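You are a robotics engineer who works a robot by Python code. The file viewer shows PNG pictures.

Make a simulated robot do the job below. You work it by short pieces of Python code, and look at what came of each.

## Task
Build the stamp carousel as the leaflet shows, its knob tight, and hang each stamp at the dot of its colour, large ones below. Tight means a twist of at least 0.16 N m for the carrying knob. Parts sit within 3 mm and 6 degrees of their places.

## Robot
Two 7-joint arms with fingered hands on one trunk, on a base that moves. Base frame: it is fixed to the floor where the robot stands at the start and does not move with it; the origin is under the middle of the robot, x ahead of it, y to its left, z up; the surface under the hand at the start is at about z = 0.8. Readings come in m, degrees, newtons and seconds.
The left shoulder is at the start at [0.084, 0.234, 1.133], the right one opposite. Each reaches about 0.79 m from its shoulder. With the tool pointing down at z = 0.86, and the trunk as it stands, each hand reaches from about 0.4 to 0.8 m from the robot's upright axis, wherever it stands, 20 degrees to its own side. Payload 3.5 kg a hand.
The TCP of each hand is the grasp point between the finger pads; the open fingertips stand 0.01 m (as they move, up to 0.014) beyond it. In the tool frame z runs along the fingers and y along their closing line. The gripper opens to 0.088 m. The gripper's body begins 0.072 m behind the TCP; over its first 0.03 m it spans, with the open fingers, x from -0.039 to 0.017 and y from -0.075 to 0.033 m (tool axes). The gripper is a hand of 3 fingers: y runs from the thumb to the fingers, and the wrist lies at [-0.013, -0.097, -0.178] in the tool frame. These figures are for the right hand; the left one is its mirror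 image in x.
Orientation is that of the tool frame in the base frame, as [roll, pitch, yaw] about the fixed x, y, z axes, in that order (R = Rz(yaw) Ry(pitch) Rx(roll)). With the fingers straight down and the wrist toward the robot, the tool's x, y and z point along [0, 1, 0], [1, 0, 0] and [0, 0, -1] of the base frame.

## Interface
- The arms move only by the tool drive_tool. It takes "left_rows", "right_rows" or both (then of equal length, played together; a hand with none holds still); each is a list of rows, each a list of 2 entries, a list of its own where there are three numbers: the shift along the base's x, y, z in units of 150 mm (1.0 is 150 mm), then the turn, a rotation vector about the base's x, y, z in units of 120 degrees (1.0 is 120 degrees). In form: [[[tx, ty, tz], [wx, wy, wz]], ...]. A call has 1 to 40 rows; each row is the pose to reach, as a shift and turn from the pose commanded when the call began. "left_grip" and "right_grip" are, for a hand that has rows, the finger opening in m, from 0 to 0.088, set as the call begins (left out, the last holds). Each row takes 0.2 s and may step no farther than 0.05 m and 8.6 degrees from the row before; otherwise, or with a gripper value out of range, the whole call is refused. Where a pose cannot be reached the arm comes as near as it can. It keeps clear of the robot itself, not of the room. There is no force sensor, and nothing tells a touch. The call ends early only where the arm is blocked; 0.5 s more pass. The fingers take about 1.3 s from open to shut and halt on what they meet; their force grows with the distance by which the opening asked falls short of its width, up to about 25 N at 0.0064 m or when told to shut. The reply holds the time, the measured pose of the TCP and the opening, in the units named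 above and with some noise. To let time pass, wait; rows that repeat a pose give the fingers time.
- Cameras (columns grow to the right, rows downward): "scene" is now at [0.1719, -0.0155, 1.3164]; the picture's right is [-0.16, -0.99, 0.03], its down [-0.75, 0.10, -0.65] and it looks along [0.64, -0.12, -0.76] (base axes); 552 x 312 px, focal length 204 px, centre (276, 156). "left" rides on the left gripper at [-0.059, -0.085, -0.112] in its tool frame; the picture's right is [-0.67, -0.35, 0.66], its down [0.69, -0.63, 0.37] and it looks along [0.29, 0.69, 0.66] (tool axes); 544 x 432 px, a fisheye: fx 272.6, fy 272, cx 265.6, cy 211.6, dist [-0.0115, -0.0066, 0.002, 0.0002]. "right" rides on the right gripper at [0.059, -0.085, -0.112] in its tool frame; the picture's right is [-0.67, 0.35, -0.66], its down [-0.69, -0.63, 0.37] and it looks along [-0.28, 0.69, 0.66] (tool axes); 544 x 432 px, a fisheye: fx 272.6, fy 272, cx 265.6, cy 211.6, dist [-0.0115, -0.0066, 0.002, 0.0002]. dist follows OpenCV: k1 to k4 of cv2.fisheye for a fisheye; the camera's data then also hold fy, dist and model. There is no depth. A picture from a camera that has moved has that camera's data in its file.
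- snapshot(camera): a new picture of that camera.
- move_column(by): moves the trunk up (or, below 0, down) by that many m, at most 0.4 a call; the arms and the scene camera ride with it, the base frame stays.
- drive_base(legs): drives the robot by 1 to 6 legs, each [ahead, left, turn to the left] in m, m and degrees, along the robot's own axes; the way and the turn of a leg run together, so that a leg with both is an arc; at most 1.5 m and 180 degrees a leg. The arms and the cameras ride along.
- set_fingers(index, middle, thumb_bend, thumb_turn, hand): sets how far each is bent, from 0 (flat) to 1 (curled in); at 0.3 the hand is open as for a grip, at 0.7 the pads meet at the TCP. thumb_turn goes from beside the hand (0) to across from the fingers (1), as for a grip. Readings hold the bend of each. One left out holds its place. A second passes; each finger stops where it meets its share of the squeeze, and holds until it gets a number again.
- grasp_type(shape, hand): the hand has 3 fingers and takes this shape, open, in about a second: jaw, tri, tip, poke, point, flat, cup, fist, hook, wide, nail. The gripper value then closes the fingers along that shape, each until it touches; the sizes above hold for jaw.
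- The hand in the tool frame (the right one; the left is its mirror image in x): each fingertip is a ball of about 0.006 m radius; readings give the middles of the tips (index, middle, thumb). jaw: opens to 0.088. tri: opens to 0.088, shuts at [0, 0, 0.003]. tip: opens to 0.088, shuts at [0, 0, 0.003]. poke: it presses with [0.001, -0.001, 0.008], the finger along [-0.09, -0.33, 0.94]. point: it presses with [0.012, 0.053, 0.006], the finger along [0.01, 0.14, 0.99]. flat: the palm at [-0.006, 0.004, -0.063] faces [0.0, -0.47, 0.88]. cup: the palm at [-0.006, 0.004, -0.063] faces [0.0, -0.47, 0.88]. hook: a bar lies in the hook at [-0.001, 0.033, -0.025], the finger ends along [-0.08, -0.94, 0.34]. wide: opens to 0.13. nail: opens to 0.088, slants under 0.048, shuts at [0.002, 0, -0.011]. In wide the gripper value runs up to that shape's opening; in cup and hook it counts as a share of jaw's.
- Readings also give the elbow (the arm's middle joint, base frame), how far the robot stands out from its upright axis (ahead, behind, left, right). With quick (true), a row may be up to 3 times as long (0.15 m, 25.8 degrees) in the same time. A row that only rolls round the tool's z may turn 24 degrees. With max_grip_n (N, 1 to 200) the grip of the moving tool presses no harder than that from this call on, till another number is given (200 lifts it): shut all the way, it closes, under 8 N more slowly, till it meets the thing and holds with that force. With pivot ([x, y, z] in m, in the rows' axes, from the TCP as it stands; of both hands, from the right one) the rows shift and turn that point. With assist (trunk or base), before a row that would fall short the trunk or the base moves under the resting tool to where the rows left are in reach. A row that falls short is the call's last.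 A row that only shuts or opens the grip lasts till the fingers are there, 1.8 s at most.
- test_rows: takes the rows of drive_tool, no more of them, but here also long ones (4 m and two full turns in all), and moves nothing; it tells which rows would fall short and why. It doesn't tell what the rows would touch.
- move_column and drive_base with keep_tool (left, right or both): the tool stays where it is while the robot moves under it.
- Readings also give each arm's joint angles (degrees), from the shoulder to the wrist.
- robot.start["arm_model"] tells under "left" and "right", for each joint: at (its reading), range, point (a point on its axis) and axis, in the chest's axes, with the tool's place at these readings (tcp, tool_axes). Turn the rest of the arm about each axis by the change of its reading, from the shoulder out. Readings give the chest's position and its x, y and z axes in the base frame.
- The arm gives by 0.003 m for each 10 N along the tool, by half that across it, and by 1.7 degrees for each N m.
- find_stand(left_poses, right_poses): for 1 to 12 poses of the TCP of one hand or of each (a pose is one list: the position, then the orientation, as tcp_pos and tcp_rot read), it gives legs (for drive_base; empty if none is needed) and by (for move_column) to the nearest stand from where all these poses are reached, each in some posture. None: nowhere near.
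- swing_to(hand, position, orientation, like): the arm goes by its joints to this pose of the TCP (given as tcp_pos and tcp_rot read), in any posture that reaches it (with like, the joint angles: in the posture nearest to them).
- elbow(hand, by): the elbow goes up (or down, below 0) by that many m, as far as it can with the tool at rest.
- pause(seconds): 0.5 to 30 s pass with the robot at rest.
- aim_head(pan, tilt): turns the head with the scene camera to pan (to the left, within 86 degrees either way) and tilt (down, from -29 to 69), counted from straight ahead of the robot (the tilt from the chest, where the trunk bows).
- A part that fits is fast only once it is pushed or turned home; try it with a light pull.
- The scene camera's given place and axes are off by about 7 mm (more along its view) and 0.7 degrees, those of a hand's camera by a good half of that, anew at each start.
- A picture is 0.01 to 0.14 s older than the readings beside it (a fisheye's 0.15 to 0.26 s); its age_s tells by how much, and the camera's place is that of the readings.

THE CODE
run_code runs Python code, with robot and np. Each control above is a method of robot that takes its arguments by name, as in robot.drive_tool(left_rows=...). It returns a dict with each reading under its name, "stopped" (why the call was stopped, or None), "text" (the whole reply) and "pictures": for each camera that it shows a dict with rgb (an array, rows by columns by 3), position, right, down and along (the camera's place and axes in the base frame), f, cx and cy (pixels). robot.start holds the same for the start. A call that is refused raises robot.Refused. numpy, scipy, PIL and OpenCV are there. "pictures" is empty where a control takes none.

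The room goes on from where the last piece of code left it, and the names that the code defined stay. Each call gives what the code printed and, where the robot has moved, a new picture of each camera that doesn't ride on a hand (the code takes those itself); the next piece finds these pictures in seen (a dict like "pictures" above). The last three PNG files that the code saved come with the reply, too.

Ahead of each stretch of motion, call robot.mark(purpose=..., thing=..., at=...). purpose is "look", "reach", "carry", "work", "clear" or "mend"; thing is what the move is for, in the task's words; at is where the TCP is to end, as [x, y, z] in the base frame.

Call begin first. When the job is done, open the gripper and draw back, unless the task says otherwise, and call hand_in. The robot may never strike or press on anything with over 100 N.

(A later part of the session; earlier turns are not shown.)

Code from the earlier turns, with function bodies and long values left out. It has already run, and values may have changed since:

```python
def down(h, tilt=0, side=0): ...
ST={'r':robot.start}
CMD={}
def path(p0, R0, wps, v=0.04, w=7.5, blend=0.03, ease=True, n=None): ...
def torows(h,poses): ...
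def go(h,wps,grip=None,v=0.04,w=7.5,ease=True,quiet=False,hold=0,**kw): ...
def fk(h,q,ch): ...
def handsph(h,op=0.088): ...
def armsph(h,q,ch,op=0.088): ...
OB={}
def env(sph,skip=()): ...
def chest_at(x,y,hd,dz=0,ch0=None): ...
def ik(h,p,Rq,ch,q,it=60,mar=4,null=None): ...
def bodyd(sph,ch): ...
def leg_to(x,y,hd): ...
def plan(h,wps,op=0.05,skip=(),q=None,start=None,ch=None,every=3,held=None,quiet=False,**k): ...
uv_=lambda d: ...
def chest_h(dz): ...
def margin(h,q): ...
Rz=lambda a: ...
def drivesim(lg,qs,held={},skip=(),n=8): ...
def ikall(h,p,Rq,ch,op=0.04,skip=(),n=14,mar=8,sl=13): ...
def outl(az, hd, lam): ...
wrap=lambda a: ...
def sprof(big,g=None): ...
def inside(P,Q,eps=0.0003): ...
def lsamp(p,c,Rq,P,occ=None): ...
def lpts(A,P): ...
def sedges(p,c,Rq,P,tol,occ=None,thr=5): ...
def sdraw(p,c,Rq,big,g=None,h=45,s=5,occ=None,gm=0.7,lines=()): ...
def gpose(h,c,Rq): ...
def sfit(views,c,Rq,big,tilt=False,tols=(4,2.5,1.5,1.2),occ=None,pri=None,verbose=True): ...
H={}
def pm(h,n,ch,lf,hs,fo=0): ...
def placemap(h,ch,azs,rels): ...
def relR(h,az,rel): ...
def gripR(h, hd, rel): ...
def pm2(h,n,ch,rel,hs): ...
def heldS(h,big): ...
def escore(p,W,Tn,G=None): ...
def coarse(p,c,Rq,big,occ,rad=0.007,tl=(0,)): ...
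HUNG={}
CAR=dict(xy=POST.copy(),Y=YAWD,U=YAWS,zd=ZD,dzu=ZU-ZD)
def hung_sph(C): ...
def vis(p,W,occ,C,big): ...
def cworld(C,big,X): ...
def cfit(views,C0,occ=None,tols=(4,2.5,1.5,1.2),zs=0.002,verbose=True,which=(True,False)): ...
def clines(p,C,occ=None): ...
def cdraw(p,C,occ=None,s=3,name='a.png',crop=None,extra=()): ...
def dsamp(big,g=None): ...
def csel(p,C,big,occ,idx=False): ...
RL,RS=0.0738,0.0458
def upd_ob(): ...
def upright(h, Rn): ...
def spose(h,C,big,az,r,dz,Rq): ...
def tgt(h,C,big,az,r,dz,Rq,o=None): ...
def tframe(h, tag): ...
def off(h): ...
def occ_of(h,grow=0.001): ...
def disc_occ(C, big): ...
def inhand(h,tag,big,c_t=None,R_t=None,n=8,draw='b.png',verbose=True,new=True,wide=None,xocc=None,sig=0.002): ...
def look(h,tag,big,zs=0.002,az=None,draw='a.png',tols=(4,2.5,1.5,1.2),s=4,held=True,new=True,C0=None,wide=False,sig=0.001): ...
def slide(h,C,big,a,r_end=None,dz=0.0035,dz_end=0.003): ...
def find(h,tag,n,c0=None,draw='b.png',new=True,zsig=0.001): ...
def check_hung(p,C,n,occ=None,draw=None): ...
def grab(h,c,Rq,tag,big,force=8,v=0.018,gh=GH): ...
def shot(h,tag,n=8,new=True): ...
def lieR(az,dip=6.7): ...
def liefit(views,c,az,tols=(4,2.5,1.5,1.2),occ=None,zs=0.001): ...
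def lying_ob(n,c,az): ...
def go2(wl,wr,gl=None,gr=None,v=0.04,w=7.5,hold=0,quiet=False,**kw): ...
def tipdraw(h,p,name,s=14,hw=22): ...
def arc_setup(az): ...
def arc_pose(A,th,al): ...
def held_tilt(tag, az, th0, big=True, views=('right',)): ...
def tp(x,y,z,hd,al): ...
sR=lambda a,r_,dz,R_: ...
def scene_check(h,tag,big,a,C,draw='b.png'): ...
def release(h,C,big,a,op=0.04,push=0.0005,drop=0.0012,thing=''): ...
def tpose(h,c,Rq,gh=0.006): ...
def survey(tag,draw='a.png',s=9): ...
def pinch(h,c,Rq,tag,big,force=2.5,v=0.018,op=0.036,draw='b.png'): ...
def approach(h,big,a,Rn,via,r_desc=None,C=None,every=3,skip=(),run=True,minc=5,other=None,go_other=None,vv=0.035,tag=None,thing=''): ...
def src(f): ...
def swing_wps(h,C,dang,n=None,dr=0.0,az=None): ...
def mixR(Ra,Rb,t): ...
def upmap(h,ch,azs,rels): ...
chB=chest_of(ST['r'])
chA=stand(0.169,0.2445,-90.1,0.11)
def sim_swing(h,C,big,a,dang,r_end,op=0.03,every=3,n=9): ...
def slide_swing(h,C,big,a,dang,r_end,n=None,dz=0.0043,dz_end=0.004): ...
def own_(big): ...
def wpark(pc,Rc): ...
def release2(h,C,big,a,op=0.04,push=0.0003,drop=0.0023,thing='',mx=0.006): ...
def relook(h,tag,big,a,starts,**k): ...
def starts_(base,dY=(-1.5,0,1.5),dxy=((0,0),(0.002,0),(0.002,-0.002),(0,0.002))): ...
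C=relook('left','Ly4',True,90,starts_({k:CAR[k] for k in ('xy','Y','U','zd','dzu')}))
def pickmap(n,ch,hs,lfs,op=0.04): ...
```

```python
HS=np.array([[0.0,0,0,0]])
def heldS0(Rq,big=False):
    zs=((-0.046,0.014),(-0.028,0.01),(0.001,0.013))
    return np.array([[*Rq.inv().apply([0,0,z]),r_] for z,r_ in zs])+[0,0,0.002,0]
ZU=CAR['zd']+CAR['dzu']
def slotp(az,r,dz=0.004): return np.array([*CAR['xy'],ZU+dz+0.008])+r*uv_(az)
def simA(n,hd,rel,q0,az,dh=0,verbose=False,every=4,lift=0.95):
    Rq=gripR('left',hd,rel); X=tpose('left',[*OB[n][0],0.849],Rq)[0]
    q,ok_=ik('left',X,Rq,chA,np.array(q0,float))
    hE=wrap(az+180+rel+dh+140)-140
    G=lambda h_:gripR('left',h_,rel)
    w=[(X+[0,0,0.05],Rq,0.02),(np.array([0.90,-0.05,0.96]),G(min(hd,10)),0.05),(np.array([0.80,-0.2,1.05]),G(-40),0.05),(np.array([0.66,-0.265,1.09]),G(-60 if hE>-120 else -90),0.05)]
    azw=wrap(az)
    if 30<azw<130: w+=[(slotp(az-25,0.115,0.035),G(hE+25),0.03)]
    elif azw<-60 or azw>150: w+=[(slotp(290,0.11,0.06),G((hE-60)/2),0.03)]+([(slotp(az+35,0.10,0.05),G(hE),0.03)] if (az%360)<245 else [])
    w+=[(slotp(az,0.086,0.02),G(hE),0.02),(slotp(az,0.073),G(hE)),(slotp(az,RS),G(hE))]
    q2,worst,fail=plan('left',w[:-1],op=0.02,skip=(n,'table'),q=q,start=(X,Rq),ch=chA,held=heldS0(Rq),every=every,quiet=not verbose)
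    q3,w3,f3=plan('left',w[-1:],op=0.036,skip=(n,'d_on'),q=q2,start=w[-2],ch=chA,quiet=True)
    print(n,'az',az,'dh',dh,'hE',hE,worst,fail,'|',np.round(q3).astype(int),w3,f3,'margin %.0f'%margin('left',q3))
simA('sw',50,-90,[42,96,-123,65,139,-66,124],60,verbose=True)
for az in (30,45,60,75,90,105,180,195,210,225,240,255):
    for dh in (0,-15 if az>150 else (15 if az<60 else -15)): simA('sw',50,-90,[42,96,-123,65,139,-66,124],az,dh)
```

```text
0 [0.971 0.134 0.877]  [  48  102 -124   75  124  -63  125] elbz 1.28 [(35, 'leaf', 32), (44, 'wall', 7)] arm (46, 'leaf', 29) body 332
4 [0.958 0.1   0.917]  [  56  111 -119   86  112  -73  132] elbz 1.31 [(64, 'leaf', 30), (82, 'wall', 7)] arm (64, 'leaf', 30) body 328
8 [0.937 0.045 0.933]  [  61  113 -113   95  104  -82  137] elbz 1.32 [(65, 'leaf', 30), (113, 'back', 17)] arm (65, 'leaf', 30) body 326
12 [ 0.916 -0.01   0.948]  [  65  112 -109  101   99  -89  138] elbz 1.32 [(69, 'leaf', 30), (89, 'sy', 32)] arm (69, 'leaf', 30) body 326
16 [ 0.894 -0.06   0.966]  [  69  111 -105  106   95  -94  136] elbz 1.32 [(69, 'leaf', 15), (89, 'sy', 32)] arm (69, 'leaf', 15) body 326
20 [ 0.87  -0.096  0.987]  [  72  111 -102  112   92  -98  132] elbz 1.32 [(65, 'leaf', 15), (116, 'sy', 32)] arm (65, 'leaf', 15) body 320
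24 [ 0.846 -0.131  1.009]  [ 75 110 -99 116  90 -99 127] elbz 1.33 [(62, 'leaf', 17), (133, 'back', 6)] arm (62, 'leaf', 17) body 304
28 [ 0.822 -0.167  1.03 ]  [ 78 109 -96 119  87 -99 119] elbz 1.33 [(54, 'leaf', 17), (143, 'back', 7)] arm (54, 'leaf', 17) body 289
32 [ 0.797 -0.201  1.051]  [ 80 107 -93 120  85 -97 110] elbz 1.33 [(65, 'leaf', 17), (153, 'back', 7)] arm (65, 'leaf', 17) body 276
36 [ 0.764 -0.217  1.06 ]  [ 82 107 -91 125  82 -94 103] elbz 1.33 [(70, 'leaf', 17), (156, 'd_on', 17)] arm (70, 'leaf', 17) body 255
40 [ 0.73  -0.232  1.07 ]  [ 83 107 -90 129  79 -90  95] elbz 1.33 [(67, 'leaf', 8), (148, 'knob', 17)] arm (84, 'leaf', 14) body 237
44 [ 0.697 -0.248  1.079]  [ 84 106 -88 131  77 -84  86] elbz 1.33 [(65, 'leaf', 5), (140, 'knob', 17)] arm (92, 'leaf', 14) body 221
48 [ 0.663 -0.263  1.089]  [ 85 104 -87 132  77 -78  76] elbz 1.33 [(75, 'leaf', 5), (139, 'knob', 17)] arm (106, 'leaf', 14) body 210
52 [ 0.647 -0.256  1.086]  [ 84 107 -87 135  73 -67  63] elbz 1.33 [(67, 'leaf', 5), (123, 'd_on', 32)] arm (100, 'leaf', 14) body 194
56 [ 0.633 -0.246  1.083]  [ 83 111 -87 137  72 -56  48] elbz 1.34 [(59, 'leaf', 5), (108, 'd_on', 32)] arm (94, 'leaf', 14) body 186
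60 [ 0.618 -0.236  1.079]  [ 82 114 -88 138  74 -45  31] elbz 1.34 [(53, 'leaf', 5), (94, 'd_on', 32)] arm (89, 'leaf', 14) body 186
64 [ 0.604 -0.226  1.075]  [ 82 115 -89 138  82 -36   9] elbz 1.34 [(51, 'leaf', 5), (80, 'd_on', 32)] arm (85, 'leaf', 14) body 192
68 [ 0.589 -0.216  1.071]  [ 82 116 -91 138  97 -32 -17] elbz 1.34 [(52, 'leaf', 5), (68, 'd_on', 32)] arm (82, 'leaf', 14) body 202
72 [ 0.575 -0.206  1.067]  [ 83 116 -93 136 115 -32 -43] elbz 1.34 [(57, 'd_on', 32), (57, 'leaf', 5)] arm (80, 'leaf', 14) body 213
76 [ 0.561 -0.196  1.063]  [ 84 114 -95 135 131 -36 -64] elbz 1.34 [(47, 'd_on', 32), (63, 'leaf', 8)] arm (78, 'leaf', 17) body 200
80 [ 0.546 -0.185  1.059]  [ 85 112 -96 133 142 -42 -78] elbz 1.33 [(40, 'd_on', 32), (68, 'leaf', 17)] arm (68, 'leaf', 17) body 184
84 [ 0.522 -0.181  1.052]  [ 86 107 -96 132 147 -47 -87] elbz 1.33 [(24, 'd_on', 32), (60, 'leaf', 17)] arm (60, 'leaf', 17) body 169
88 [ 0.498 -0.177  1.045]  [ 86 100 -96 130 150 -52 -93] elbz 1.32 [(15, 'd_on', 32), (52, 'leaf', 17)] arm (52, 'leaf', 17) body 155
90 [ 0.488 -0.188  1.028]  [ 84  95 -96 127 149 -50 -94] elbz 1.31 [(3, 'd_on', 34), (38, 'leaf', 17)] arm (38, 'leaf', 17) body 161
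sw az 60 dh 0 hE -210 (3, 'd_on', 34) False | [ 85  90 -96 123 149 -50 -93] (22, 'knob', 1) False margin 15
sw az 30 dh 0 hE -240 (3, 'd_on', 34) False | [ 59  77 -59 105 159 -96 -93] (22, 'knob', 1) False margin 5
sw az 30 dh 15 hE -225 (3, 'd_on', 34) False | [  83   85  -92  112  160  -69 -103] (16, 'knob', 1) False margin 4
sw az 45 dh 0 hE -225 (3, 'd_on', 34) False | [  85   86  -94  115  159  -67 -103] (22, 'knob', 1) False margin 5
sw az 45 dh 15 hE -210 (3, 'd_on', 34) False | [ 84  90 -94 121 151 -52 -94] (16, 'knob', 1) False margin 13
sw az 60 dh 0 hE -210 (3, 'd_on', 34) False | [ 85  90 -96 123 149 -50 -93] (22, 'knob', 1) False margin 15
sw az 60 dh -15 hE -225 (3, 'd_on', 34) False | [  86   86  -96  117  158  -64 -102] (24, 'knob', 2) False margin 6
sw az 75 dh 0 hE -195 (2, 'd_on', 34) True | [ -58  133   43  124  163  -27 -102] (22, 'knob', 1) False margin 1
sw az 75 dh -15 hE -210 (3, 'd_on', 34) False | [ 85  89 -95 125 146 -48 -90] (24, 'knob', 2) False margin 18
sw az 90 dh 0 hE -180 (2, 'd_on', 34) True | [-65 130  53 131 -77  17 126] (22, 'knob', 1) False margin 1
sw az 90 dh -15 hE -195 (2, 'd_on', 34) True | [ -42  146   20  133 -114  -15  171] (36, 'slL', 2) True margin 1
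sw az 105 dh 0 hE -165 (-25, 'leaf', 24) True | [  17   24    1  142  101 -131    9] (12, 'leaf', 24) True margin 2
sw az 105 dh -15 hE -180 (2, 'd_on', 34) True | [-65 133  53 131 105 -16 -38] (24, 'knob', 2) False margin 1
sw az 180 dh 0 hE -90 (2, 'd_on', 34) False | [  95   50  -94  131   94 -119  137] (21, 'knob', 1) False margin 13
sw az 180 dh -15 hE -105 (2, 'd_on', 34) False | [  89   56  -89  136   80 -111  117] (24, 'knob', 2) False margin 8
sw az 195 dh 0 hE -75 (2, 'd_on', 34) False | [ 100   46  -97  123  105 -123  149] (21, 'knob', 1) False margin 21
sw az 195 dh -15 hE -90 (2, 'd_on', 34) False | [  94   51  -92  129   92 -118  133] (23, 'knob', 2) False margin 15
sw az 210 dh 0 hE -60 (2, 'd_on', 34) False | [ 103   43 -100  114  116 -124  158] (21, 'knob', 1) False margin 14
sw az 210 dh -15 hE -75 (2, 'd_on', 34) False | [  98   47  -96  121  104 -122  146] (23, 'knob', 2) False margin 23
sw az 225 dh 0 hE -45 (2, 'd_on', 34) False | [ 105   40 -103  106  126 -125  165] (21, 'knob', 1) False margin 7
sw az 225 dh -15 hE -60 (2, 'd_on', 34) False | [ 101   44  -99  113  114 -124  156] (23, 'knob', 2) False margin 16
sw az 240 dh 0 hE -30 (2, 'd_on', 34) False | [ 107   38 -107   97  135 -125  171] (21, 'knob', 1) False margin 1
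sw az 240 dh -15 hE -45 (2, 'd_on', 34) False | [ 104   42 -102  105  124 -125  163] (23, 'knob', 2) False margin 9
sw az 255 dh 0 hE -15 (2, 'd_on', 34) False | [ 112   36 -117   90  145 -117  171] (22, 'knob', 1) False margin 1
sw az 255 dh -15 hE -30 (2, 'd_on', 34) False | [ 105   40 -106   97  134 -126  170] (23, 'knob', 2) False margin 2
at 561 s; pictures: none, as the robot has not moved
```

```python
sv=(dict(CAR),dict(HUNG),dict(OB))
qR=ST['r']['right_joint angles']
def simR(U,dh,hdp=0,verbose=False):
    CAR['U']=U; CAR['Y']=U+1.3; HUNG.update(sg=(False,0),sr=(False,60),Ly=(True,90)); upd_ob()
    az=U+300
    G=lambda h_:gripR('right',h_,90)
    Rq=G(hdp); X=tpose('right',[*OB['sp'][0],0.849],Rq)[0]
    w0=[(X+[-0.01,-0.03,0.06],Rq,0.03),(X+[0,0,0.036],Rq),(X,Rq)]
    q,w1,f1=plan('right',w0,op=0.04,skip=('sp',),quiet=not verbose,every=6)
    hE=wrap(az+90+dh)
    w=[(X+[0,0,0.05],Rq,0.02),(np.array([0.42,-0.39,1.0]),G(hdp+0.3*(hE-hdp)),0.05),(slotp(az-45,0.125,0.05),G(hdp+0.7*(hE-hdp)),0.04),(slotp(az,0.092,0.02),G(hE),0.02),(slotp(az,0.073),G(hE)),(slotp(az,RS),G(hE))]
    q2,worst,fail=plan('right',w[:-1],op=0.02,skip=('sp','table'),q=q,start=(X,Rq),held=heldS0(Rq),quiet=not verbose,every=4)
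    q3,w3,f3=plan('right',w[-1:],op=0.032,skip=('sp','d_on'),q=q2,start=w[-2],quiet=True)
    print('U',U,'az',az%360,'dh',dh,'pick',w1,f1,np.round(q).astype(int),'|',worst,fail,np.round(q2).astype(int),'|',np.round(q3).astype(int),w3,f3,'margin %.0f'%margin('right',q3))
try:
    simR(62,-10,verbose=True)
    for U in (62,50,40,30):
        for dh in (0,-10,-20): simR(U,dh)
finally:
    CAR.clear(); CAR.update(sv[0]); HUNG.clear(); HUNG.update(sv[1]); OB.clear(); OB.update(sv[2])
```

```text
0 [ 0.331 -0.458  0.968]  [ 44  73 -48  98 136 -69 -76] elbz 1.18 [(128, 'hLg', 1), (131, 'D', 1)] arm (185, 'd_on', 13) body 278
6 [ 0.34  -0.445  0.958]  [ 45  73 -51 100 129 -58 -60] elbz 1.18 [(111, 'hLg', 1), (114, 'D', 0)] arm (168, 'd_on', 13) body 271
12 [ 0.349 -0.433  0.948]  [ 47  73 -56 103 120 -47 -41] elbz 1.18 [(93, 'hLg', 0), (96, 'D', 0)] arm (152, 'd_on', 13) body 253
18 [ 0.357 -0.421  0.938]  [ 50  73 -62 105 106 -39 -15] elbz 1.18 [(78, 'hLg', 0), (79, 'D', 0)] arm (138, 'd_on', 13) body 229
24 [ 0.366 -0.408  0.928]  [ 53  71 -67 107  89 -37  17] elbz 1.18 [(65, 'D', 0), (65, 'hLg', 0)] arm (125, 'd_on', 13) body 216
30 [ 0.375 -0.394  0.917]  [ 52  67 -66 108  75 -43  49] elbz 1.17 [(51, 'D', 0), (55, 'hLg', 0)] arm (113, 'd_on', 13) body 216
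35 [ 0.385 -0.366  0.858]  [ 48  58 -67 102  63 -41  53] elbz 1.12 [(19, 'fLg', 0), (21, 'D', 6)] arm (65, 'hLg', 13) body 212
0 [ 0.385 -0.366  0.878]  [ 49  60 -67 105  65 -43  54] elbz 1.13 [(21, 'D', 3), (25, 'fLg', 0)] arm (73, 'hLg', 13) body 211
4 [ 0.395 -0.373  0.935]  [ 58  64 -68 105  85 -44  38] elbz 1.17 [(32, 'D', 32), (33, 'hLg', 0)] arm (85, 'd_on', 13) body 223
8 [ 0.412 -0.385  0.979]  [ 63  63 -65  97 110 -52  14] elbz 1.19 [(42, 'D', 32), (42, 'hLg', 32)] arm (103, 'd_on', 13) body 247
12 [ 0.443 -0.38   1.014]  [ 69  56 -63  84 125 -66  -1] elbz 1.20 [(47, 'd_on', 0), (56, 'hLo', 32)] arm (114, 'd_on', 13) body 244
16 [ 0.488 -0.36   1.041]  [ 76  44 -61  65 136 -80 -11] elbz 1.20 [(42, 'd_on', 0), (64, 'hLo', 32)] arm (124, 'd_on', 13) body 215
20 [ 0.532 -0.341  1.067]  [  87   26  -60   32  147 -101  -24] elbz 1.23 [(44, 'd_on', 32), (90, 'knob', 0)] arm (144, 'knob', 13) body 169
21 [ 0.542 -0.336  1.074] FAIL [  94   15  -63    7  155 -110  -32] elbz 1.25 [(49, 'd_on', 32), (91, 'knob', 0)] arm (147, 'knob', 13) body 143
22 [ 0.542 -0.325  1.07 ] FAIL [  94   13  -71    4  163 -112  -34] elbz 1.24 [(42, 'd_on', 32), (82, 'knob', 0)] arm (136, 'knob', 13) body 139
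23 [ 0.543 -0.315  1.066] FAIL [  94   12  -72    6  163 -112  -35] elbz 1.24 [(35, 'd_on', 32), (74, 'knob', 0)] arm (127, 'knob', 13) body 138
24 [ 0.543 -0.304  1.063] FAIL [  94   11  -72    7  163 -113  -36] elbz 1.24 [(29, 'd_on', 32), (66, 'knob', 0)] arm (117, 'knob', 13) body 138
25 [ 0.543 -0.293  1.059] FAIL [  94   10  -72    7  163 -114  -37] elbz 1.24 [(25, 'd_on', 32), (59, 'knob', 0)] arm (108, 'knob', 13) body 136
26 [ 0.543 -0.283  1.056] FAIL [  94    9  -72    7  163 -115  -38] elbz 1.23 [(21, 'd_on', 32), (52, 'knob', 0)] arm (99, 'knob', 13) body 134
27 [ 0.543 -0.272  1.052] FAIL [  94    8  -71    7  163 -116  -39] elbz 1.23 [(19, 'd_on', 32), (47, 'knob', 0)] arm (91, 'knob', 13) body 132
28 [ 0.543 -0.262  1.048] FAIL [  94    6  -71    7  163 -118  -40] elbz 1.23 [(16, 'd_on', 0), (39, 'hsg', 0)] arm (84, 'knob', 13) body 130
29 [ 0.543 -0.251  1.045] FAIL [  94    5  -71    7  163 -119  -41] elbz 1.23 [(11, 'd_on', 0), (30, 'hsg', 0)] arm (77, 'knob', 13) body 129
30 [ 0.535 -0.248  1.037] FAIL [  93    5  -71    7  163 -119  -42] elbz 1.22 [(5, 'd_on', 0), (26, 'hsg', 0)] arm (71, 'knob', 13) body 128
31 [ 0.524 -0.248  1.028] FAIL [  92    5  -71    7  163 -118  -43] elbz 1.22 [(-1, 'd_on', 2), (24, 'hsg', 3)] arm (67, 'knob', 13) body 128
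U 62 az 2 dh -10 pick (19, 'D', 3) False [ 48  58 -67 102  63 -41  53] | (-1, 'd_on', 2) True [  92    5  -71    7  163 -118  -43] | [  93    3  -67    3  163 -123  -42] (15, 'hsg', 0) True margin 1
U 62 az 2 dh 0 pick (19, 'D', 3) False [ 48  58 -67 102  63 -41  53] | (-7, 'd_on', 1) True [  93    3  -69    5  163 -127  -45] | [  92    6  -66   11  163 -126  -43] (5, 'hsg', 0) True margin 1
U 62 az 2 dh -10 pick (19, 'D', 3) False [ 48  58 -67 102  63 -41  53] | (-1, 'd_on', 2) True [  92    5  -71    7  163 -118  -43] | [  93    3  -67    3  163 -123  -42] (15, 'hsg', 0) True margin 1
U 62 az 2 dh -20 pick (19, 'D', 3) False [ 48  58 -67 102  63 -41  53] | (2, 'd_on', 34) True [  93    4  -71    3  163 -112  -40] | [  92    4  -69    3  163 -117  -38] (29, 'hsg', 0) True margin 1
U 50 az 350 dh 0 pick (19, 'D', 3) False [ 48  58 -67 102  63 -41  53] | (0, 'd_on', 0) True [  92    6  -71    6  163 -118  -43] | [  92    4  -67    3  163 -122  -41] (13, 'hsg', 0) True margin 1
U 50 az 350 dh -10 pick (19, 'D', 3) False [ 48  58 -67 102  63 -41  53] | (2, 'd_on', 34) True [ 89  18 -75  30 159 -99 -35] | [ 87  28 -76  51 155 -90 -31] (8, 'hsg', 0) False margin 9
U 50 az 350 dh -20 pick (19, 'D', 3) False [ 48  58 -67 102  63 -41  53] | (2, 'd_on', 34) False [ 82  24 -61  46 140 -91 -22] | [ 79  30 -62  60 138 -87 -16] (11, 'hsg', 0) False margin 26
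U 40 az 340 dh 0 pick (19, 'D', 3) False [ 48  58 -67 102  63 -41  53] | (2, 'd_on', 34) True [  88   19  -71   31  157 -101  -34] | [ 85  28 -72  51 153 -92 -30] (5, 'hsg', 0) False margin 11
U 40 az 340 dh -10 pick (19, 'D', 3) False [ 48  58 -67 102  63 -41  53] | (2, 'd_on', 34) False [ 82  25 -61  46 141 -92 -22] | [ 79  31 -62  60 138 -87 -17] (8, 'hsg', 0) False margin 26
U 40 az 340 dh -20 pick (19, 'D', 3) False [ 48  58 -67 102  63 -41  53] | (2, 'd_on', 34) False [ 80  30 -62  57 134 -82 -13] | [ 77  35 -63  69 131 -78  -8] (11, 'hsg', 0) False margin 33
U 30 az 330 dh 0 pick (19, 'D', 3) False [ 48  58 -67 102  63 -41  53] | (2, 'd_on', 34) False [ 81  27 -61  47 142 -93 -22] | [ 79  33 -62  61 139 -87 -17] (5, 'hsg', 0) False margin 25
U 30 az 330 dh -10 pick (19, 'D', 3) False [ 48  58 -67 102  63 -41  53] | (2, 'd_on', 34) False [ 79  32 -62  58 135 -82 -13] | [ 77  37 -63  69 132 -78  -9] (8, 'hsg', 0) False margin 32
U 30 az 330 dh -20 pick (19, 'D', 3) False [ 48  58 -67 102  63 -41  53] | (2, 'd_on', 34) False [ 78  36 -63  67 127 -73  -3] | [ 76  40 -64  77 124 -69   2] (11, 'hsg', 0) False margin 40
at 561 s; pictures: none, as the robot has not moved
```

```python
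sv=(dict(CAR),dict(HUNG),dict(OB))
def simR2(dh,hdp=0,verbose=False,route='back'):
    HUNG.update(Ly=(True,90)); upd_ob()
    az=CAR['U']+300
    G=lambda h_:gripR('right',h_,-90)
    Rq=G(hdp); X=tpose('right',[*OB['sp'][0],0.849],Rq)[0]
    w0=[(X+[-0.01,-0.03,0.06],Rq,0.03),(X+[0,0,0.036],Rq),(X,Rq)]
    q,w1,f1=plan('right',w0,op=0.04,skip=('sp',),quiet=not verbose,every=6)
    hE=wrap(az-90+dh)
    if route=='back':
        w=[(X+[0,0,0.05],Rq,0.02),(np.array([0.39,-0.385,1.05]),G(hdp),0.05),(slotp(270,0.08,0.12),G(hdp+0.4*(hE-hdp)),0.04),(slotp(10,0.07,0.11),G(hE),0.03)]
    else:
        w=[(X+[0,0,0.05],Rq,0.02),(np.array([0.36,-0.365,1.05]),G(hdp),0.05),(slotp(170,0.10,0.10),G(hdp+0.5*(hE-hdp)),0.04),(slotp(90,0.10,0.07),G(hE),0.03)]
    w+=[(slotp(az,0.09,0.025),G(hE),0.02),(slotp(az,0.073),G(hE)),(slotp(az,RS),G(hE))]
    q2,worst,fail=plan('right',w[:-1],op=0.02,skip=('sp','table'),q=q,start=(X,Rq),held=heldS0(Rq),quiet=not verbose,every=4)
    q3,w3,f3=plan('right',w[-1:],op=0.034,skip=('sp','d_on'),q=q2,start=w[-2],quiet=True)
    print(route,'az',az%360,'dh',dh,'hdp',hdp,'pick',w1,f1,np.round(q).astype(int),'|',worst,fail,np.round(q2).astype(int),'|',np.round(q3).astype(int),w3,f3,'margin %.0f'%margin('right',q3))
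try:
    simR2(20,30,verbose=True,route='front')
    for route in ('front','back'):
      for hdp in (0,40,70):
        for dh in (0,15,30): simR2(dh,hdp,route=route)
finally:
    CAR.clear(); CAR.update(sv[0]); HUNG.clear(); HUNG.update(sv[1]); OB.clear(); OB.update(sv[2])
```

```text
0 [ 0.332 -0.456  0.967]  [ 44  73 -48  99 134 -67 -76] elbz 1.18 [(126, 'hLk', 1), (129, 'D', 1)] arm (182, 'd_on', 13) body 277
6 [ 0.346 -0.435  0.95 ]  [ 44  74 -53 108 111 -48 -53] elbz 1.18 [(97, 'hLk', 0), (99, 'D', 0)] arm (148, 'd_on', 13) body 252
12 [ 0.36  -0.414  0.934]  [ 45  70 -56 114  77 -45 -12] elbz 1.16 [(63, 'hLk', 3), (68, 'D', 3)] arm (113, 'd_on', 13) body 211
18 [ 0.374 -0.392  0.916]  [ 41  60 -54 117  55 -61  24] elbz 1.11 [(32, 'hLk', 3), (36, 'D', 3)] arm (77, 'd_on', 13) body 180
23 [ 0.384 -0.364  0.858]  [ 37  51 -57 110  44 -59  24] elbz 1.07 [(-4, 'hLk', 6), (-3, 'D', 6)] arm (41, 'hLk', 13) body 166
0 [ 0.384 -0.364  0.877]  [ 39  52 -56 113  47 -61  26] elbz 1.08 [(0, 'D', 6), (0, 'hLk', 6)] arm (52, 'hLk', 13) body 167
4 [ 0.364 -0.365  1.026]  [ 52  65 -48 129  72 -77  34] elbz 1.17 [(50, 'd_on', 3), (69, 'hLk', 32)] arm (114, 'd_on', 13) body 148
8 [ 0.357 -0.315  1.078]  [  67   59  -53  135   81 -101   66] elbz 1.20 [(40, 'd_on', 32), (66, 'knob', 3)] arm (129, 'knob', 13) body 112
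12 [ 0.354 -0.257  1.11 ]  [  86   48  -64  134   96 -121  100] elbz 1.26 [(45, 'd_on', 32), (68, 'knob', 32)] arm (148, 'knob', 13) body 79
16 [ 0.378 -0.212  1.116]  [  99   36  -73  123  105 -127  121] elbz 1.30 [(42, 'd_on', 32), (53, 'knob', 32)] arm (148, 'knob', 13) body 83
20 [ 0.42  -0.176  1.103]  [ 104   24  -79  105  109 -129  130] elbz 1.31 [(29, 'd_on', 32), (50, 'knob', 32)] arm (137, 'knob', 13) body 112
24 [ 0.468 -0.16   1.082]  [ 103   14  -81   87  107 -128  128] elbz 1.29 [(21, 'd_on', 32), (60, 'knob', 1)] arm (127, 'knob', 13) body 132
28 [ 0.508 -0.192  1.039]  [  95   12  -79   77   92 -121  116] elbz 1.24 [(10, 'd_on', 33), (53, 'knob', 34)] arm (85, 'knob', 13) body 138
29 [ 0.502 -0.198  1.028]  [  93   14  -80   80   91 -120  117] elbz 1.23 [(2, 'd_on', 34), (44, 'knob', 34)] arm (71, 'knob', 13) body 142
front az 45.917948901712265 dh 20 hdp 30 pick (-6, 'D', 6) False [ 37  51 -57 110  44 -59  24] | (0, 'D', 6) False [  93   14  -80   80   91 -120  117] | [  93   19  -81   87   93 -122  120] (22, 'knob', 2) False margin 42
front az 45.917948901712265 dh 0 hdp 0 pick (-7, 'hLk', 9) False [ 39  42 -58 110  38 -89  65] | (1, 'D', 6) False [  91    5  -74   65  102 -140  137] | [  91   11  -76   75  107 -142  143] (21, 'knob', 1) False margin 22
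front az 45.917948901712265 dh 15 hdp 0 pick (-7, 'hLk', 9) False [ 39  42 -58 110  38 -89  65] | (1, 'D', 6) False [  83    8  -66   76   88 -138  122] | [  82   14  -67   84   92 -142  127] (24, 'knob', 2) False margin 22
front az 45.917948901712265 dh 30 hdp 0 pick (-7, 'hLk', 9) False [ 39  42 -58 110  38 -89  65] | (1, 'D', 6) False [  77   11  -61   85   75 -131  102] | [  74   16  -60   92   78 -134  105] (18, 'knob', 2) False margin 30
front az 45.917948901712265 dh 0 hdp 40 pick (-6, 'D', 6) False [ 39  53 -58 108  52 -50   8] | (1, 'D', 6) False [ 102    7  -90   65  110 -123  132] | [ 102   13  -91   75  111 -123  136] (21, 'knob', 1) False margin 36
front az 45.917948901712265 dh 15 hdp 40 pick (-6, 'D', 6) False [ 39  53 -58 108  52 -50   8] | (1, 'D', 6) False [  98   12  -85   76   97 -119  121] | [  97   18  -86   85   98 -120  125] (24, 'knob', 2) False margin 41
front az 45.917948901712265 dh 30 hdp 40 pick (-6, 'D', 6) False [ 39  53 -58 108  52 -50   8] | (1, 'D', 6) False [  92   17  -80   86   85 -113  107] | [  92   22  -81   93   86 -114  109] (18, 'knob', 2) False margin 45
front az 45.917948901712265 dh 0 hdp 70 pick (1, 'D', 4) False [ 43  56 -60  98  97 -45 -54] | (2, 'd_on', 34) False [ 106    7  -96   65  113 -116  130] | [ 107   12  -97   75  113 -116  134] (21, 'knob', 1) False margin 35
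front az 45.917948901712265 dh 15 hdp 70 pick (1, 'D', 4) False [ 43  56 -60  98  97 -45 -54] | (2, 'd_on', 34) False [ 102   13  -91   76  100 -112  120] | [ 102   18  -92   85  100 -112  123] (24, 'knob', 2) False margin 41
front az 45.917948901712265 dh 30 hdp 70 pick (1, 'D', 4) False [ 43  56 -60  98  97 -45 -54] | (2, 'd_on', 34) False [  98   18  -87   86   88 -106  107] | [  98   23  -88   93   88 -107  110] (18, 'knob', 2) False margin 46
back az 45.917948901712265 dh 0 hdp 0 pick (-7, 'hLk', 9) False [ 39  42 -58 110  38 -89  65] | (1, 'D', 6) False [  91    5  -74   65  102 -141  137] | [  90   11  -75   75  107 -143  143] (21, 'knob', 1) False margin 21
back az 45.917948901712265 dh 15 hdp 0 pick (-7, 'hLk', 9) False [ 39  42 -58 110  38 -89  65] | (1, 'D', 6) False [  85    9  -68   76   88 -137  122] | [  83   14  -68   84   92 -140  127] (24, 'knob', 2) False margin 24
back az 45.917948901712265 dh 30 hdp 0 pick (-7, 'hLk', 9) False [ 39  42 -58 110  38 -89  65] | (1, 'D', 6) False [  79   12  -63   85   77 -129  103] | [  77   17  -63   92   79 -132  106] (18, 'knob', 2) False margin 32
back az 45.917948901712265 dh 0 hdp 40 pick (-6, 'D', 6) False [ 39  53 -58 108  52 -50   8] | (1, 'D', 6) False [ 101    7  -89   65  109 -124  133] | [ 101   13  -90   75  110 -124  137] (21, 'knob', 1) False margin 35
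back az 45.917948901712265 dh 15 hdp 40 pick (-6, 'D', 6) False [ 39  53 -58 108  52 -50   8] | (1, 'D', 6) False [  98   12  -85   76   97 -119  121] | [  97   18  -86   85   98 -120  125] (24, 'knob', 2) False margin 41
back az 45.917948901712265 dh 30 hdp 40 pick (-6, 'D', 6) False [ 39  53 -58 108  52 -50   8] | (1, 'D', 6) False [  93   17  -81   86   86 -112  107] | [  92   22  -82   93   86 -113  110] (18, 'knob', 2) False margin 45
back az 45.917948901712265 dh 0 hdp 70 pick (1, 'D', 4) False [ 43  56 -60  98  97 -45 -54] | (2, 'd_on', 34) False [ 106    7  -96   65  113 -116  130] | [ 107   12  -98   75  113 -116  134] (21, 'knob', 1) False margin 35
back az 45.917948901712265 dh 15 hdp 70 pick (1, 'D', 4) False [ 43  56 -60  98  97 -45 -54] | (2, 'd_on', 34) False [ 104   12  -93   76  100 -110  120] | [ 104   18  -94   85  100 -110  123] (24, 'knob', 2) False margin 41
back az 45.917948901712265 dh 30 hdp 70 pick (1, 'D', 4) False [ 43  56 -60  98  97 -45 -54] | (2, 'd_on', 34) False [ 100   18  -90   86   89 -103  107] | [ 100   23  -90   93   89 -104  110] (18, 'knob', 2) False margin 46
at 561 s; pictures: none, as the robot has not moved
```

```python
sv=(dict(CAR),dict(HUNG),dict(OB))
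def simR3(dh,hdp,lam,verbose=False):
    HUNG.update(Ly=(True,90)); upd_ob()
    az=CAR['U']+300
    G=lambda h_:outl(h_+90,h_,lam)
    Rq=G(hdp); X=tpose('right',[*OB['sp'][0],0.849],Rq)[0]
    w0=[(X+[-0.015,-0.04,0.07],Rq,0.03),(X+[0,0,0.036],Rq),(X,Rq)]
    q,w1,f1=plan('right',w0,op=0.036,skip=('sp',),quiet=not verbose,every=6)
    hE=wrap(az-90+dh)
    w=[(X+[0,0,0.04],Rq,0.02),(np.array([0.375,-0.38,1.05]),G(hdp),0.05),(slotp(270,0.08,0.12),G(hdp+0.4*(hE-hdp)),0.04),(slotp(10,0.07,0.11),G(hE),0.03)]
    w+=[(slotp(az,0.09,0.025),G(hE),0.02),(slotp(az,0.073),G(hE)),(slotp(az,RS),G(hE))]
    q2,worst,fail=plan('right',w[:-2],op=0.02,skip=('sp','table'),q=q,start=(X,Rq),held=heldS0(Rq),quiet=not verbose,every=4)
    q3,w3,f3=plan('right',w[-2:],op=0.034,skip=('sp','d_on'),q=q2,start=w[-3][:2],quiet=True)
    print('lam',lam,'dh',dh,'hdp',hdp,'pick',w1,f1,np.round(q).astype(int),'|',worst,fail,'|',np.round(q3).astype(int),w3,f3,'margin %.0f'%margin('right',q3))
try:
    for lam in (0,8,14):
        for hdp in (-45,-30,-15,0): simR3(10,hdp,lam)
    for hdp in (100,115,130,145): simR3(10,hdp,22)
finally:
    CAR.clear(); CAR.update(sv[0]); HUNG.clear(); HUNG.update(sv[1]); OB.clear(); OB.update(sv[2])
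```

```text
lam 0 dh 10 hdp -45 pick (4, 'd_on', 17) False [  40   38  -55  107   49 -108  118] | (4, 'd_on', 17) False | [  65   15  -49   96   75 -137  126] (24, 'knob', 8) False margin 27
lam 0 dh 10 hdp -30 pick (28, 'D', 6) False [ 40  44 -57 109  46 -91 101] | (8, 'd_on', 32) False | [  76   23  -62   97   81 -124  130] (24, 'knob', 8) False margin 40
lam 0 dh 10 hdp -15 pick (19, 'D', 6) False [ 42  49 -59 109  46 -76  82] | (8, 'd_on', 32) False | [  83   26  -71   97   84 -115  132] (24, 'knob', 8) False margin 40
lam 0 dh 10 hdp 0 pick (10, 'D', 6) False [ 44  53 -62 107  51 -61  62] | (8, 'd_on', 32) False | [  90   28  -79   97   86 -107  132] (24, 'knob', 8) False margin 40
lam 8 dh 10 hdp -45 pick (-6, 'd_on', 17) False [  42   35  -57  103   53 -118  119] | (-7, 'd_on', 17) False | [  63    7  -44   91   75 -151  125] (26, 'knob', 1) False margin 13
lam 8 dh 10 hdp -30 pick (21, 'hLk', 9) False [  42   40  -59  107   48 -102  102] | (8, 'd_on', 32) False | [  75   17  -60   91   85 -137  131] (26, 'knob', 1) False margin 27
lam 8 dh 10 hdp -15 pick (13, 'D', 6) False [ 42  45 -60 109  45 -87  84] | (8, 'd_on', 32) False | [  83   21  -69   92   89 -126  132] (26, 'knob', 1) False margin 38
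lam 8 dh 10 hdp 0 pick (5, 'D', 6) False [ 42  49 -60 109  46 -72  65] | (8, 'd_on', 32) False | [  89   23  -77   92   91 -118  132] (26, 'knob', 1) False margin 40
lam 14 dh 10 hdp -45 pick (-9, 'd_on', 17) False [  44   32  -58  100   56 -125  120] | (-5, 'd_on', 17) False | [  67    7  -48   87   82 -156  130] (25, 'knob', 1) False margin 8
lam 14 dh 10 hdp -30 pick (14, 'hLk', 9) False [  43   37  -59  105   49 -110  103] | (8, 'd_on', 32) False | [  73   12  -56   87   87 -148  132] (25, 'knob', 1) False margin 16
lam 14 dh 10 hdp -15 pick (7, 'hLk', 9) False [ 42  42 -60 108  44 -95  85] | (8, 'd_on', 32) False | [  82   17  -67   87   92 -136  132] (25, 'knob', 1) False margin 28
lam 14 dh 10 hdp 0 pick (1, 'D', 6) False [ 41  47 -60 110  43 -80  66] | (7, 'D', 6) False | [  88   19  -75   88   94 -127  132] (25, 'knob', 1) False margin 37
lam 22 dh 10 hdp 100 pick (11, 'D', 4) False [ 47  49 -55  83 126 -73 -88] | (7, 'd_on', 32) False | [ 107   16  -98   81  106 -108  126] (25, 'knob', 1) False margin 39
lam 22 dh 10 hdp 115 pick (18, 'D', 4) False [ 50  45 -56  74 135 -88 -98] | (7, 'd_on', 32) False | [ 109   15 -100   81  106 -107  125] (25, 'knob', 1) False margin 38
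lam 22 dh 10 hdp 130 pick (25, 'D', 1) False [  55   40  -58   65  141 -103 -105] | (7, 'd_on', 32) False | [ 110   15 -102   81  107 -105  125] (25, 'knob', 1) False margin 38
lam 22 dh 10 hdp 145 pick (31, 'D', 1) False [  59   35  -60   56  146 -117 -112] | (7, 'd_on', 32) True | [  96   16  -84   81  101 -126  130] (25, 'knob', 1) False margin 38
at 561 s; pictures: none, as the robot has not moved
```

```python
print(pm2('left','sg',chB,-90,[-165,-150,-135,-120,-105,-90,-75,-60]))
print(pm2('left','sr',chB,-90,[-90,-75,-60,-45,-30,-15,0]))
HUNG['Ly']=(True,90); upd_ob()
a_=CAR['Y']+90
pc,Rc=CMD['left']
for hd in (-95,-110):
    Rl=gripR('left',hd,-90)
    pl=tpose('left',[*OB['sg'][0],0.849],Rl)[0]+[0,0,0.036]
    def wg(pc,Rc): return [(pc+0.036*uv_(a_)+[0,0,0.016],Rc,0.02),(np.array([0.335,-0.22,0.96]),mixR(Rc,Rl,0.35),0.04),(np.array([0.39,-0.10,0.955]),mixR(Rc,Rl,0.8),0.05),(pl+[-0.02,-0.015,0.025],Rl,0.02),(pl,Rl),]
    print(hd,plan('left',wg(pc,Rc)+[(pl-[0,0,0.036],Rl)],op=0.036,skip=('sg','hLy','D'),every=3))
```

```text
[(-90, 47, 'table', -6, '100%'), (-75, 47, 'table', 71, '100%'), (-60, 47, 'table', 32, '100%')]
[(-60, 47, 'table', 116, '100%'), (-45, 47, 'table', 19, '100%'), (-30, 47, 'table', 46, '100%'), (-15, 47, 'table', 66, '100%'), (0, 47, 'table', 116, '100%')]
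0 [ 0.358 -0.278  0.925]  [ 77  17 -87 104  55 -92  85] elbz 1.15 [(27, 'hLk', 1), (32, 'hLb', 2)] arm (36, 'd_on', 13) body 107
3 [ 0.336 -0.235  0.953]  [ 79  24 -86 118  57 -96  86] elbz 1.17 [(43, 'd_on', 7), (44, 'hLb', 2)] arm (65, 'd_on', 13) body 69
6 [ 0.373 -0.136  0.957]  [ 75  48 -89 135  48 -79  70] elbz 1.19 [(43, 'd_on', 7), (46, 'hLr', 1)] arm (87, 'd_on', 13) body 64
9 [ 0.414 -0.071  0.945]  [ 71  66 -92 137  39 -58  54] elbz 1.22 [(70, 'hLr', 1), (83, 'd_on', 7)] arm (110, 'wall', 24) body 79
12 [ 0.45  -0.028  0.929]  [ 70  75 -95 133  35 -41  42] elbz 1.23 [(79, 'wall', 24), (103, 'hLr', 3)] arm (79, 'wall', 24) body 117
15 [0.484 0.008 0.909]  [ 69  80 -99 127  32 -26  31] elbz 1.24 [(66, 'wall', 24), (98, 'table', 0)] arm (66, 'wall', 24) body 161
18 [0.497 0.018 0.871]  [ 62  78 -97 120  26 -22  31] elbz 1.22 [(61, 'table', 0), (67, 'wall', 24)] arm (67, 'wall', 24) body 178
19 [0.497 0.018 0.857]  [ 60  76 -96 118  24 -21  32] elbz 1.21 [(46, 'table', 0), (68, 'wall', 24)] arm (68, 'wall', 24) body 179
-95 (array([ 59.5165,  75.8748, -95.6379, 117.8872,  23.6642, -21.4784,  31.5041]), (27, 'hLk', 1), np.False_)
0 [ 0.358 -0.278  0.925]  [ 77  17 -87 104  55 -92  85] elbz 1.15 [(27, 'hLk', 1), (32, 'hLb', 2)] arm (36, 'd_on', 13) body 107
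3 [ 0.338 -0.254  0.945]  [ 79  21 -86 113  56 -93  84] elbz 1.16 [(40, 'hLb', 2), (48, 'd_on', 7)] arm (58, 'd_on', 13) body 79
6 [ 0.341 -0.207  0.959]  [ 78  32 -87 125  54 -86  76] elbz 1.18 [(41, 'hLb', 1), (42, 'd_on', 7)] arm (71, 'd_on', 13) body 65
9 [ 0.37  -0.144  0.957]  [ 76  50 -90 134  46 -68  59] elbz 1.20 [(45, 'd_on', 7), (45, 'hLb', 1)] arm (85, 'd_on', 13) body 71
12 [ 0.401 -0.086  0.95 ]  [ 75  66 -94 136  42 -47  40] elbz 1.23 [(61, 'hLr', 1), (76, 'd_on', 7)] arm (115, 'wall', 24) body 86
15 [ 0.438 -0.043  0.934]  [  76   75 -100  131   42  -29   23] elbz 1.25 [(86, 'wall', 24), (92, 'hLr', 4)] arm (86, 'wall', 24) body 129
18 [0.474 0.001 0.919]  [  84   79 -115  124   46  -10    4] elbz 1.28 [(79, 'wall', 24), (108, 'table', 0)] arm (79, 'wall', 24) body 183
21 [0.496 0.018 0.886]  [  82   77 -119  116   44   -2   -1] elbz 1.27 [(76, 'table', 0), (83, 'wall', 24)] arm (83, 'wall', 24) body 212
23 [0.496 0.018 0.857]  [  73   74 -112  112   42   -3   -2] elbz 1.24 [(46, 'table', 0), (79, 'leaf', 1)] arm (82, 'wall', 24) body 213
-110 (array([  73.4556,   74.3684, -112.3911,  112.4333,   42.2581,   -2.701 ,   -1.9747]), (27, 'hLk', 1), np.False_)
at 561 s; pictures: none, as the robot has not moved
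```

```python
Rl=gripR('left',-80,-90)
pl=tpose('left',[*OB['sg'][0],0.849],Rl)[0]+[0,0,0.036]
def wg(pc,Rc): return [(pc+0.036*uv_(a_)+[0,0,0.016],Rc,0.02),(np.array([0.335,-0.22,0.96]),Rz(-10)*Rc,0.04),(np.array([0.39,-0.10,0.955]),Rz(-12)*Rc,0.05),(pl+[-0.02,-0.015,0.025],Rl,0.02),(pl,Rl),]
q_,worst,fail=plan('left',wg(pc,Rc)+[(pl-[0,0,0.036],Rl)],op=0.036,skip=('sg','hLy','D'),every=3); print(worst,fail)
if worst[0]>15 and not fail:
    release2('left',C,True,90,op=0.036,thing='large yellow stamp')
    robot.mark(purpose='reach',thing='small green stamp',at=[float(x) for x in pl])
    go('left',wg(*CMD['left']),v=0.04,hold=2)
    Cs=survey('Ly6')
    cg=find('left','sg1','sg',draw='c.png')
```

```text
0 [ 0.358 -0.278  0.925]  [ 77  17 -87 104  55 -92  85] elbz 1.15 [(27, 'hLk', 1), (32, 'hLb', 2)] arm (36, 'd_on', 13) body 107
3 [ 0.337 -0.246  0.949]  [ 78  23 -86 116  56 -94  85] elbz 1.17 [(41, 'hLb', 2), (45, 'd_on', 7)] arm (61, 'd_on', 13) body 75
6 [ 0.368 -0.148  0.957]  [ 75  45 -88 134  49 -85  76] elbz 1.19 [(38, 'd_on', 7), (42, 'hLb', 0)] arm (82, 'd_on', 13) body 62
9 [ 0.414 -0.072  0.945]  [ 70  63 -91 138  40 -69  66] elbz 1.21 [(69, 'hLr', 0), (82, 'd_on', 7)] arm (118, 'wall', 24) body 72
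12 [ 0.45  -0.028  0.929]  [ 67  72 -92 136  34 -57  60] elbz 1.22 [(85, 'wall', 24), (101, 'hLr', 3)] arm (85, 'wall', 24) body 97
15 [0.484 0.008 0.909]  [ 64  78 -94 131  29 -45  55] elbz 1.23 [(68, 'wall', 24), (98, 'table', 0)] arm (68, 'wall', 24) body 132
18 [0.497 0.018 0.872]  [ 59  75 -93 124  21 -40  55] elbz 1.20 [(61, 'table', 0), (69, 'wall', 24)] arm (69, 'wall', 24) body 149
19 [0.497 0.018 0.857]  [ 57  74 -93 122  19 -40  56] elbz 1.19 [(46, 'table', 0), (71, 'leaf', 1)] arm (71, 'wall', 24) body 149
(27, 'hLk', 1) False
left t 567.2 [0.4995, 0.019, 0.8926] [179.9, -21.9, 10.1] open 0.0358 J [61.1, 78.1, -92.6, 127.0, 25.7, -41.2, 52.8] elb [0.4188, 0.3456, 1.2196]
  err mm [ 2.6  1.1 -0.2] deg 0.15
  carousel [ 0.4514 -0.251 ] zd 0.9036 Y -253.6 U -254.8 inl (473, 502) [186, 305] med 0.20
  hung Lk r 73.3 side 1.2 dz -0.0
  hung Lp r 73.8 side 0.8 dz -0.0
  hung Lr r 73.1 side -1.4 dz -0.0
  hung Lb r 74.2 side -0.5 dz -0.0
  hung Ly r 72.8 side -1.1 dz -0.0
  stamp [0.4982 0.0171 0.849 ] tilt [-0. -0.] n 148 inl 144 med 0.22
  off [-4.   0.7  1.5]
at 567 s; pictures: scene, a.png, c.png
```

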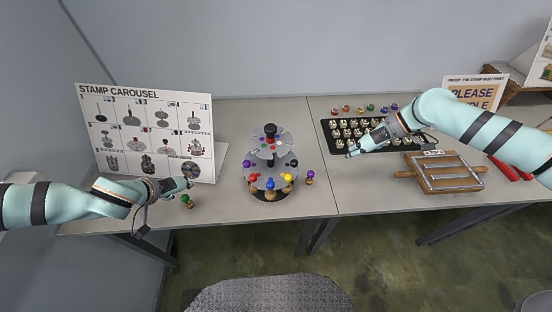

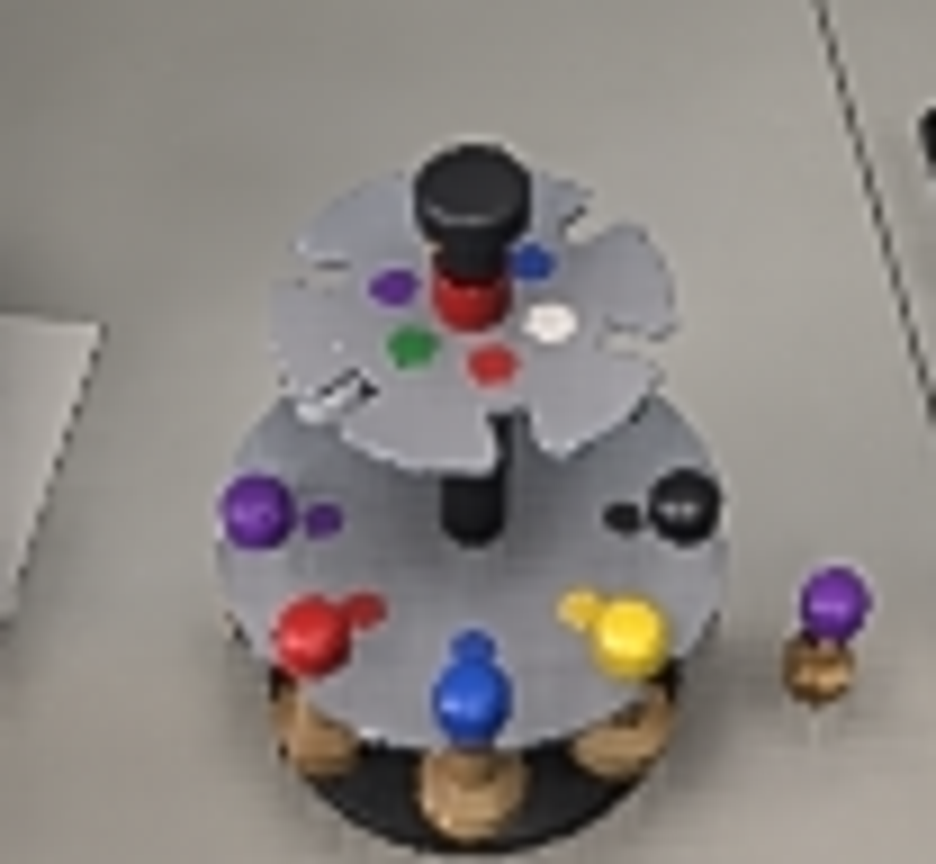

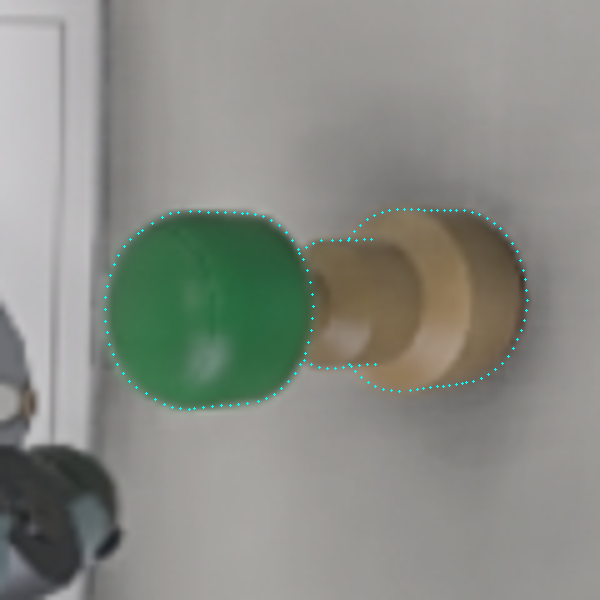

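```python
CAR.update(Y=Cs['Y'],U=Cs['U'],xy=np.array([0.4512,-0.2509])); upd_ob()
Rr=down(-25)
X=tpose('right',[*OB['sp'][0],0.849],Rr)[0]
pr=X+[0,0,0.036]
wr=[(X+[-0.02,-0.045,0.075],mixR(CMD['right'][1],Rr,0.75),0.04),(pr+[-0.004,-0.008,0.008],Rr,0.01),(pr,Rr)]
print(plan('right',wr+[(X,Rr)],op=0.038,skip=('sp',),every=3))
print(robot.test_rows(right_rows=torows('right',path(*CMD['right'],wr)))['text'][:80])
print(np.round(handsph('right',0.036),3))
```

```text
0 [ 0.331 -0.458  0.969]  [ 44  73 -47  98 135 -68 -77] elbz 1.18 [(129, 'hLk', 1), (133, 'D', 1)] arm (185, 'd_on', 13) body 279
3 [ 0.335 -0.453  0.965]  [ 43  74 -48 101 130 -60 -69] elbz 1.18 [(122, 'hLk', 1), (126, 'D', 1)] arm (177, 'd_on', 13) body 274
6 [ 0.339 -0.448  0.961]  [ 43  75 -50 104 123 -52 -60] elbz 1.18 [(115, 'hLk', 0), (118, 'D', 0)] arm (169, 'd_on', 13) body 268
9 [ 0.342 -0.443  0.957]  [ 44  76 -53 107 115 -45 -48] elbz 1.19 [(107, 'hLk', 0), (110, 'D', 0)] arm (161, 'd_on', 13) body 257
12 [ 0.346 -0.437  0.953]  [ 45  76 -56 110 103 -40 -33] elbz 1.19 [(100, 'hLk', 0), (103, 'D', 0)] arm (153, 'd_on', 13) body 238
15 [ 0.35  -0.432  0.949]  [ 46  76 -58 112  89 -37 -13] elbz 1.19 [(93, 'hLk', 3), (96, 'D', 0)] arm (145, 'd_on', 13) body 221
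18 [ 0.353 -0.427  0.945]  [ 45  74 -57 114  76 -40   7] elbz 1.18 [(87, 'hLk', 3), (90, 'D', 0)] arm (136, 'd_on', 13) body 206
21 [ 0.357 -0.422  0.941]  [ 43  72 -55 116  66 -46  25] elbz 1.17 [(81, 'hLk', 3), (84, 'D', 0)] arm (128, 'd_on', 13) body 195
24 [ 0.361 -0.416  0.937]  [ 42  68 -53 117  60 -53  41] elbz 1.15 [(77, 'hLk', 3), (79, 'D', 0)] arm (119, 'd_on', 13) body 189
27 [ 0.364 -0.411  0.933]  [ 41  65 -52 118  57 -62  55] elbz 1.14 [(74, 'D', 0), (74, 'hLk', 3)] arm (111, 'd_on', 13) body 189
30 [ 0.369 -0.4    0.924]  [ 41  60 -52 117  54 -71  68] elbz 1.12 [(63, 'D', 0), (64, 'hLk', 3)] arm (97, 'd_on', 13) body 184
33 [ 0.374 -0.388  0.914]  [ 41  55 -52 116  53 -81  80] elbz 1.10 [(52, 'D', 0), (54, 'hLk', 3)] arm (79, 'd_on', 17) body 173
36 [ 0.38  -0.377  0.904]  [ 41  50 -53 115  53 -90  91] elbz 1.08 [(42, 'D', 0), (46, 'hLk', 3)] arm (53, 'd_on', 17) body 164
39 [ 0.385 -0.366  0.873]  [ 40  46 -55 110  48 -89  93] elbz 1.06 [(27, 'D', 6), (32, 'fLk', 0)] arm (44, 'd_on', 17) body 157
40 [ 0.385 -0.366  0.858]  [ 39  45 -56 109  45 -86  93] elbz 1.06 [(25, 'D', 6), (29, 'hLk', 9)] arm (44, 'hLk', 13) body 157
(array([ 38.7975,  45.009 , -55.7328, 108.5785,  45.1006, -86.2797,  92.7942]), (25, 'D', 6), np.False_)
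every row is in reach
right fingertips at the last pose, as now bent (base frame
[[ 0.005  0.024  0.002  0.007]
 [-0.009  0.024  0.002  0.007]
 [ 0.    -0.024  0.002  0.007]
 [ 0.007  0.032 -0.02   0.009]
 [-0.011  0.032 -0.02   0.009]
 [ 0.    -0.03  -0.022  0.009]
 [ 0.009  0.033 -0.042  0.01 ]
 [-0.013  0.033 -0.042  0.01 ]
 [ 0.    -0.032 -0.045  0.012]
 [ 0.008  0.022 -0.07   0.012]
 [-0.012  0.022 -0.07   0.012]
 [ 0.    -0.032 -0.07   0.018]
 [-0.005  0.002 -0.085  0.022]
 [-0.011 -0.02  -0.1    0.028]
 [-0.013 -0.045 -0.115  0.038]
 [-0.013 -0.065 -0.137  0.045]
 [-0.013 -0.097 -0.178  0.048]
 [ 0.062 -0.092 -0.119  0.022]
 [ 0.035 -0.085 -0.135  0.02 ]]
at 567 s; pictures: scene
```

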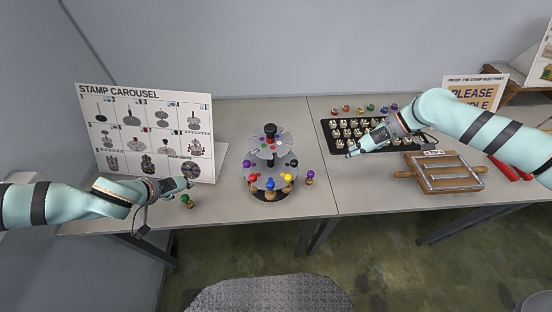

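```python
robot.mark(purpose='reach',thing='small purple stamp',at=[float(x) for x in pr])
go('right',wr,v=0.04,w=8.3,hold=2)
cp=find('right','sp1','sp',draw='c.png')
```

```text
right t 571.2 [0.3845, -0.3666, 0.8914] [-179.7, -0.1, 65.2] open 0.0386 J [40.4, 46.7, -52.8, 113.2, 51.3, -92.2, 93.9] elb [0.0512, -0.4967, 1.0705]
  err mm [-0.3 -1.  -2.6] deg 0.37
  stamp [ 0.3853 -0.3658  0.849 ] tilt [-0.  0.] n 127 inl 114 med 0.19
  off [-0.2  0.2  0.7]
at 571 s; pictures: scene, c.png
```

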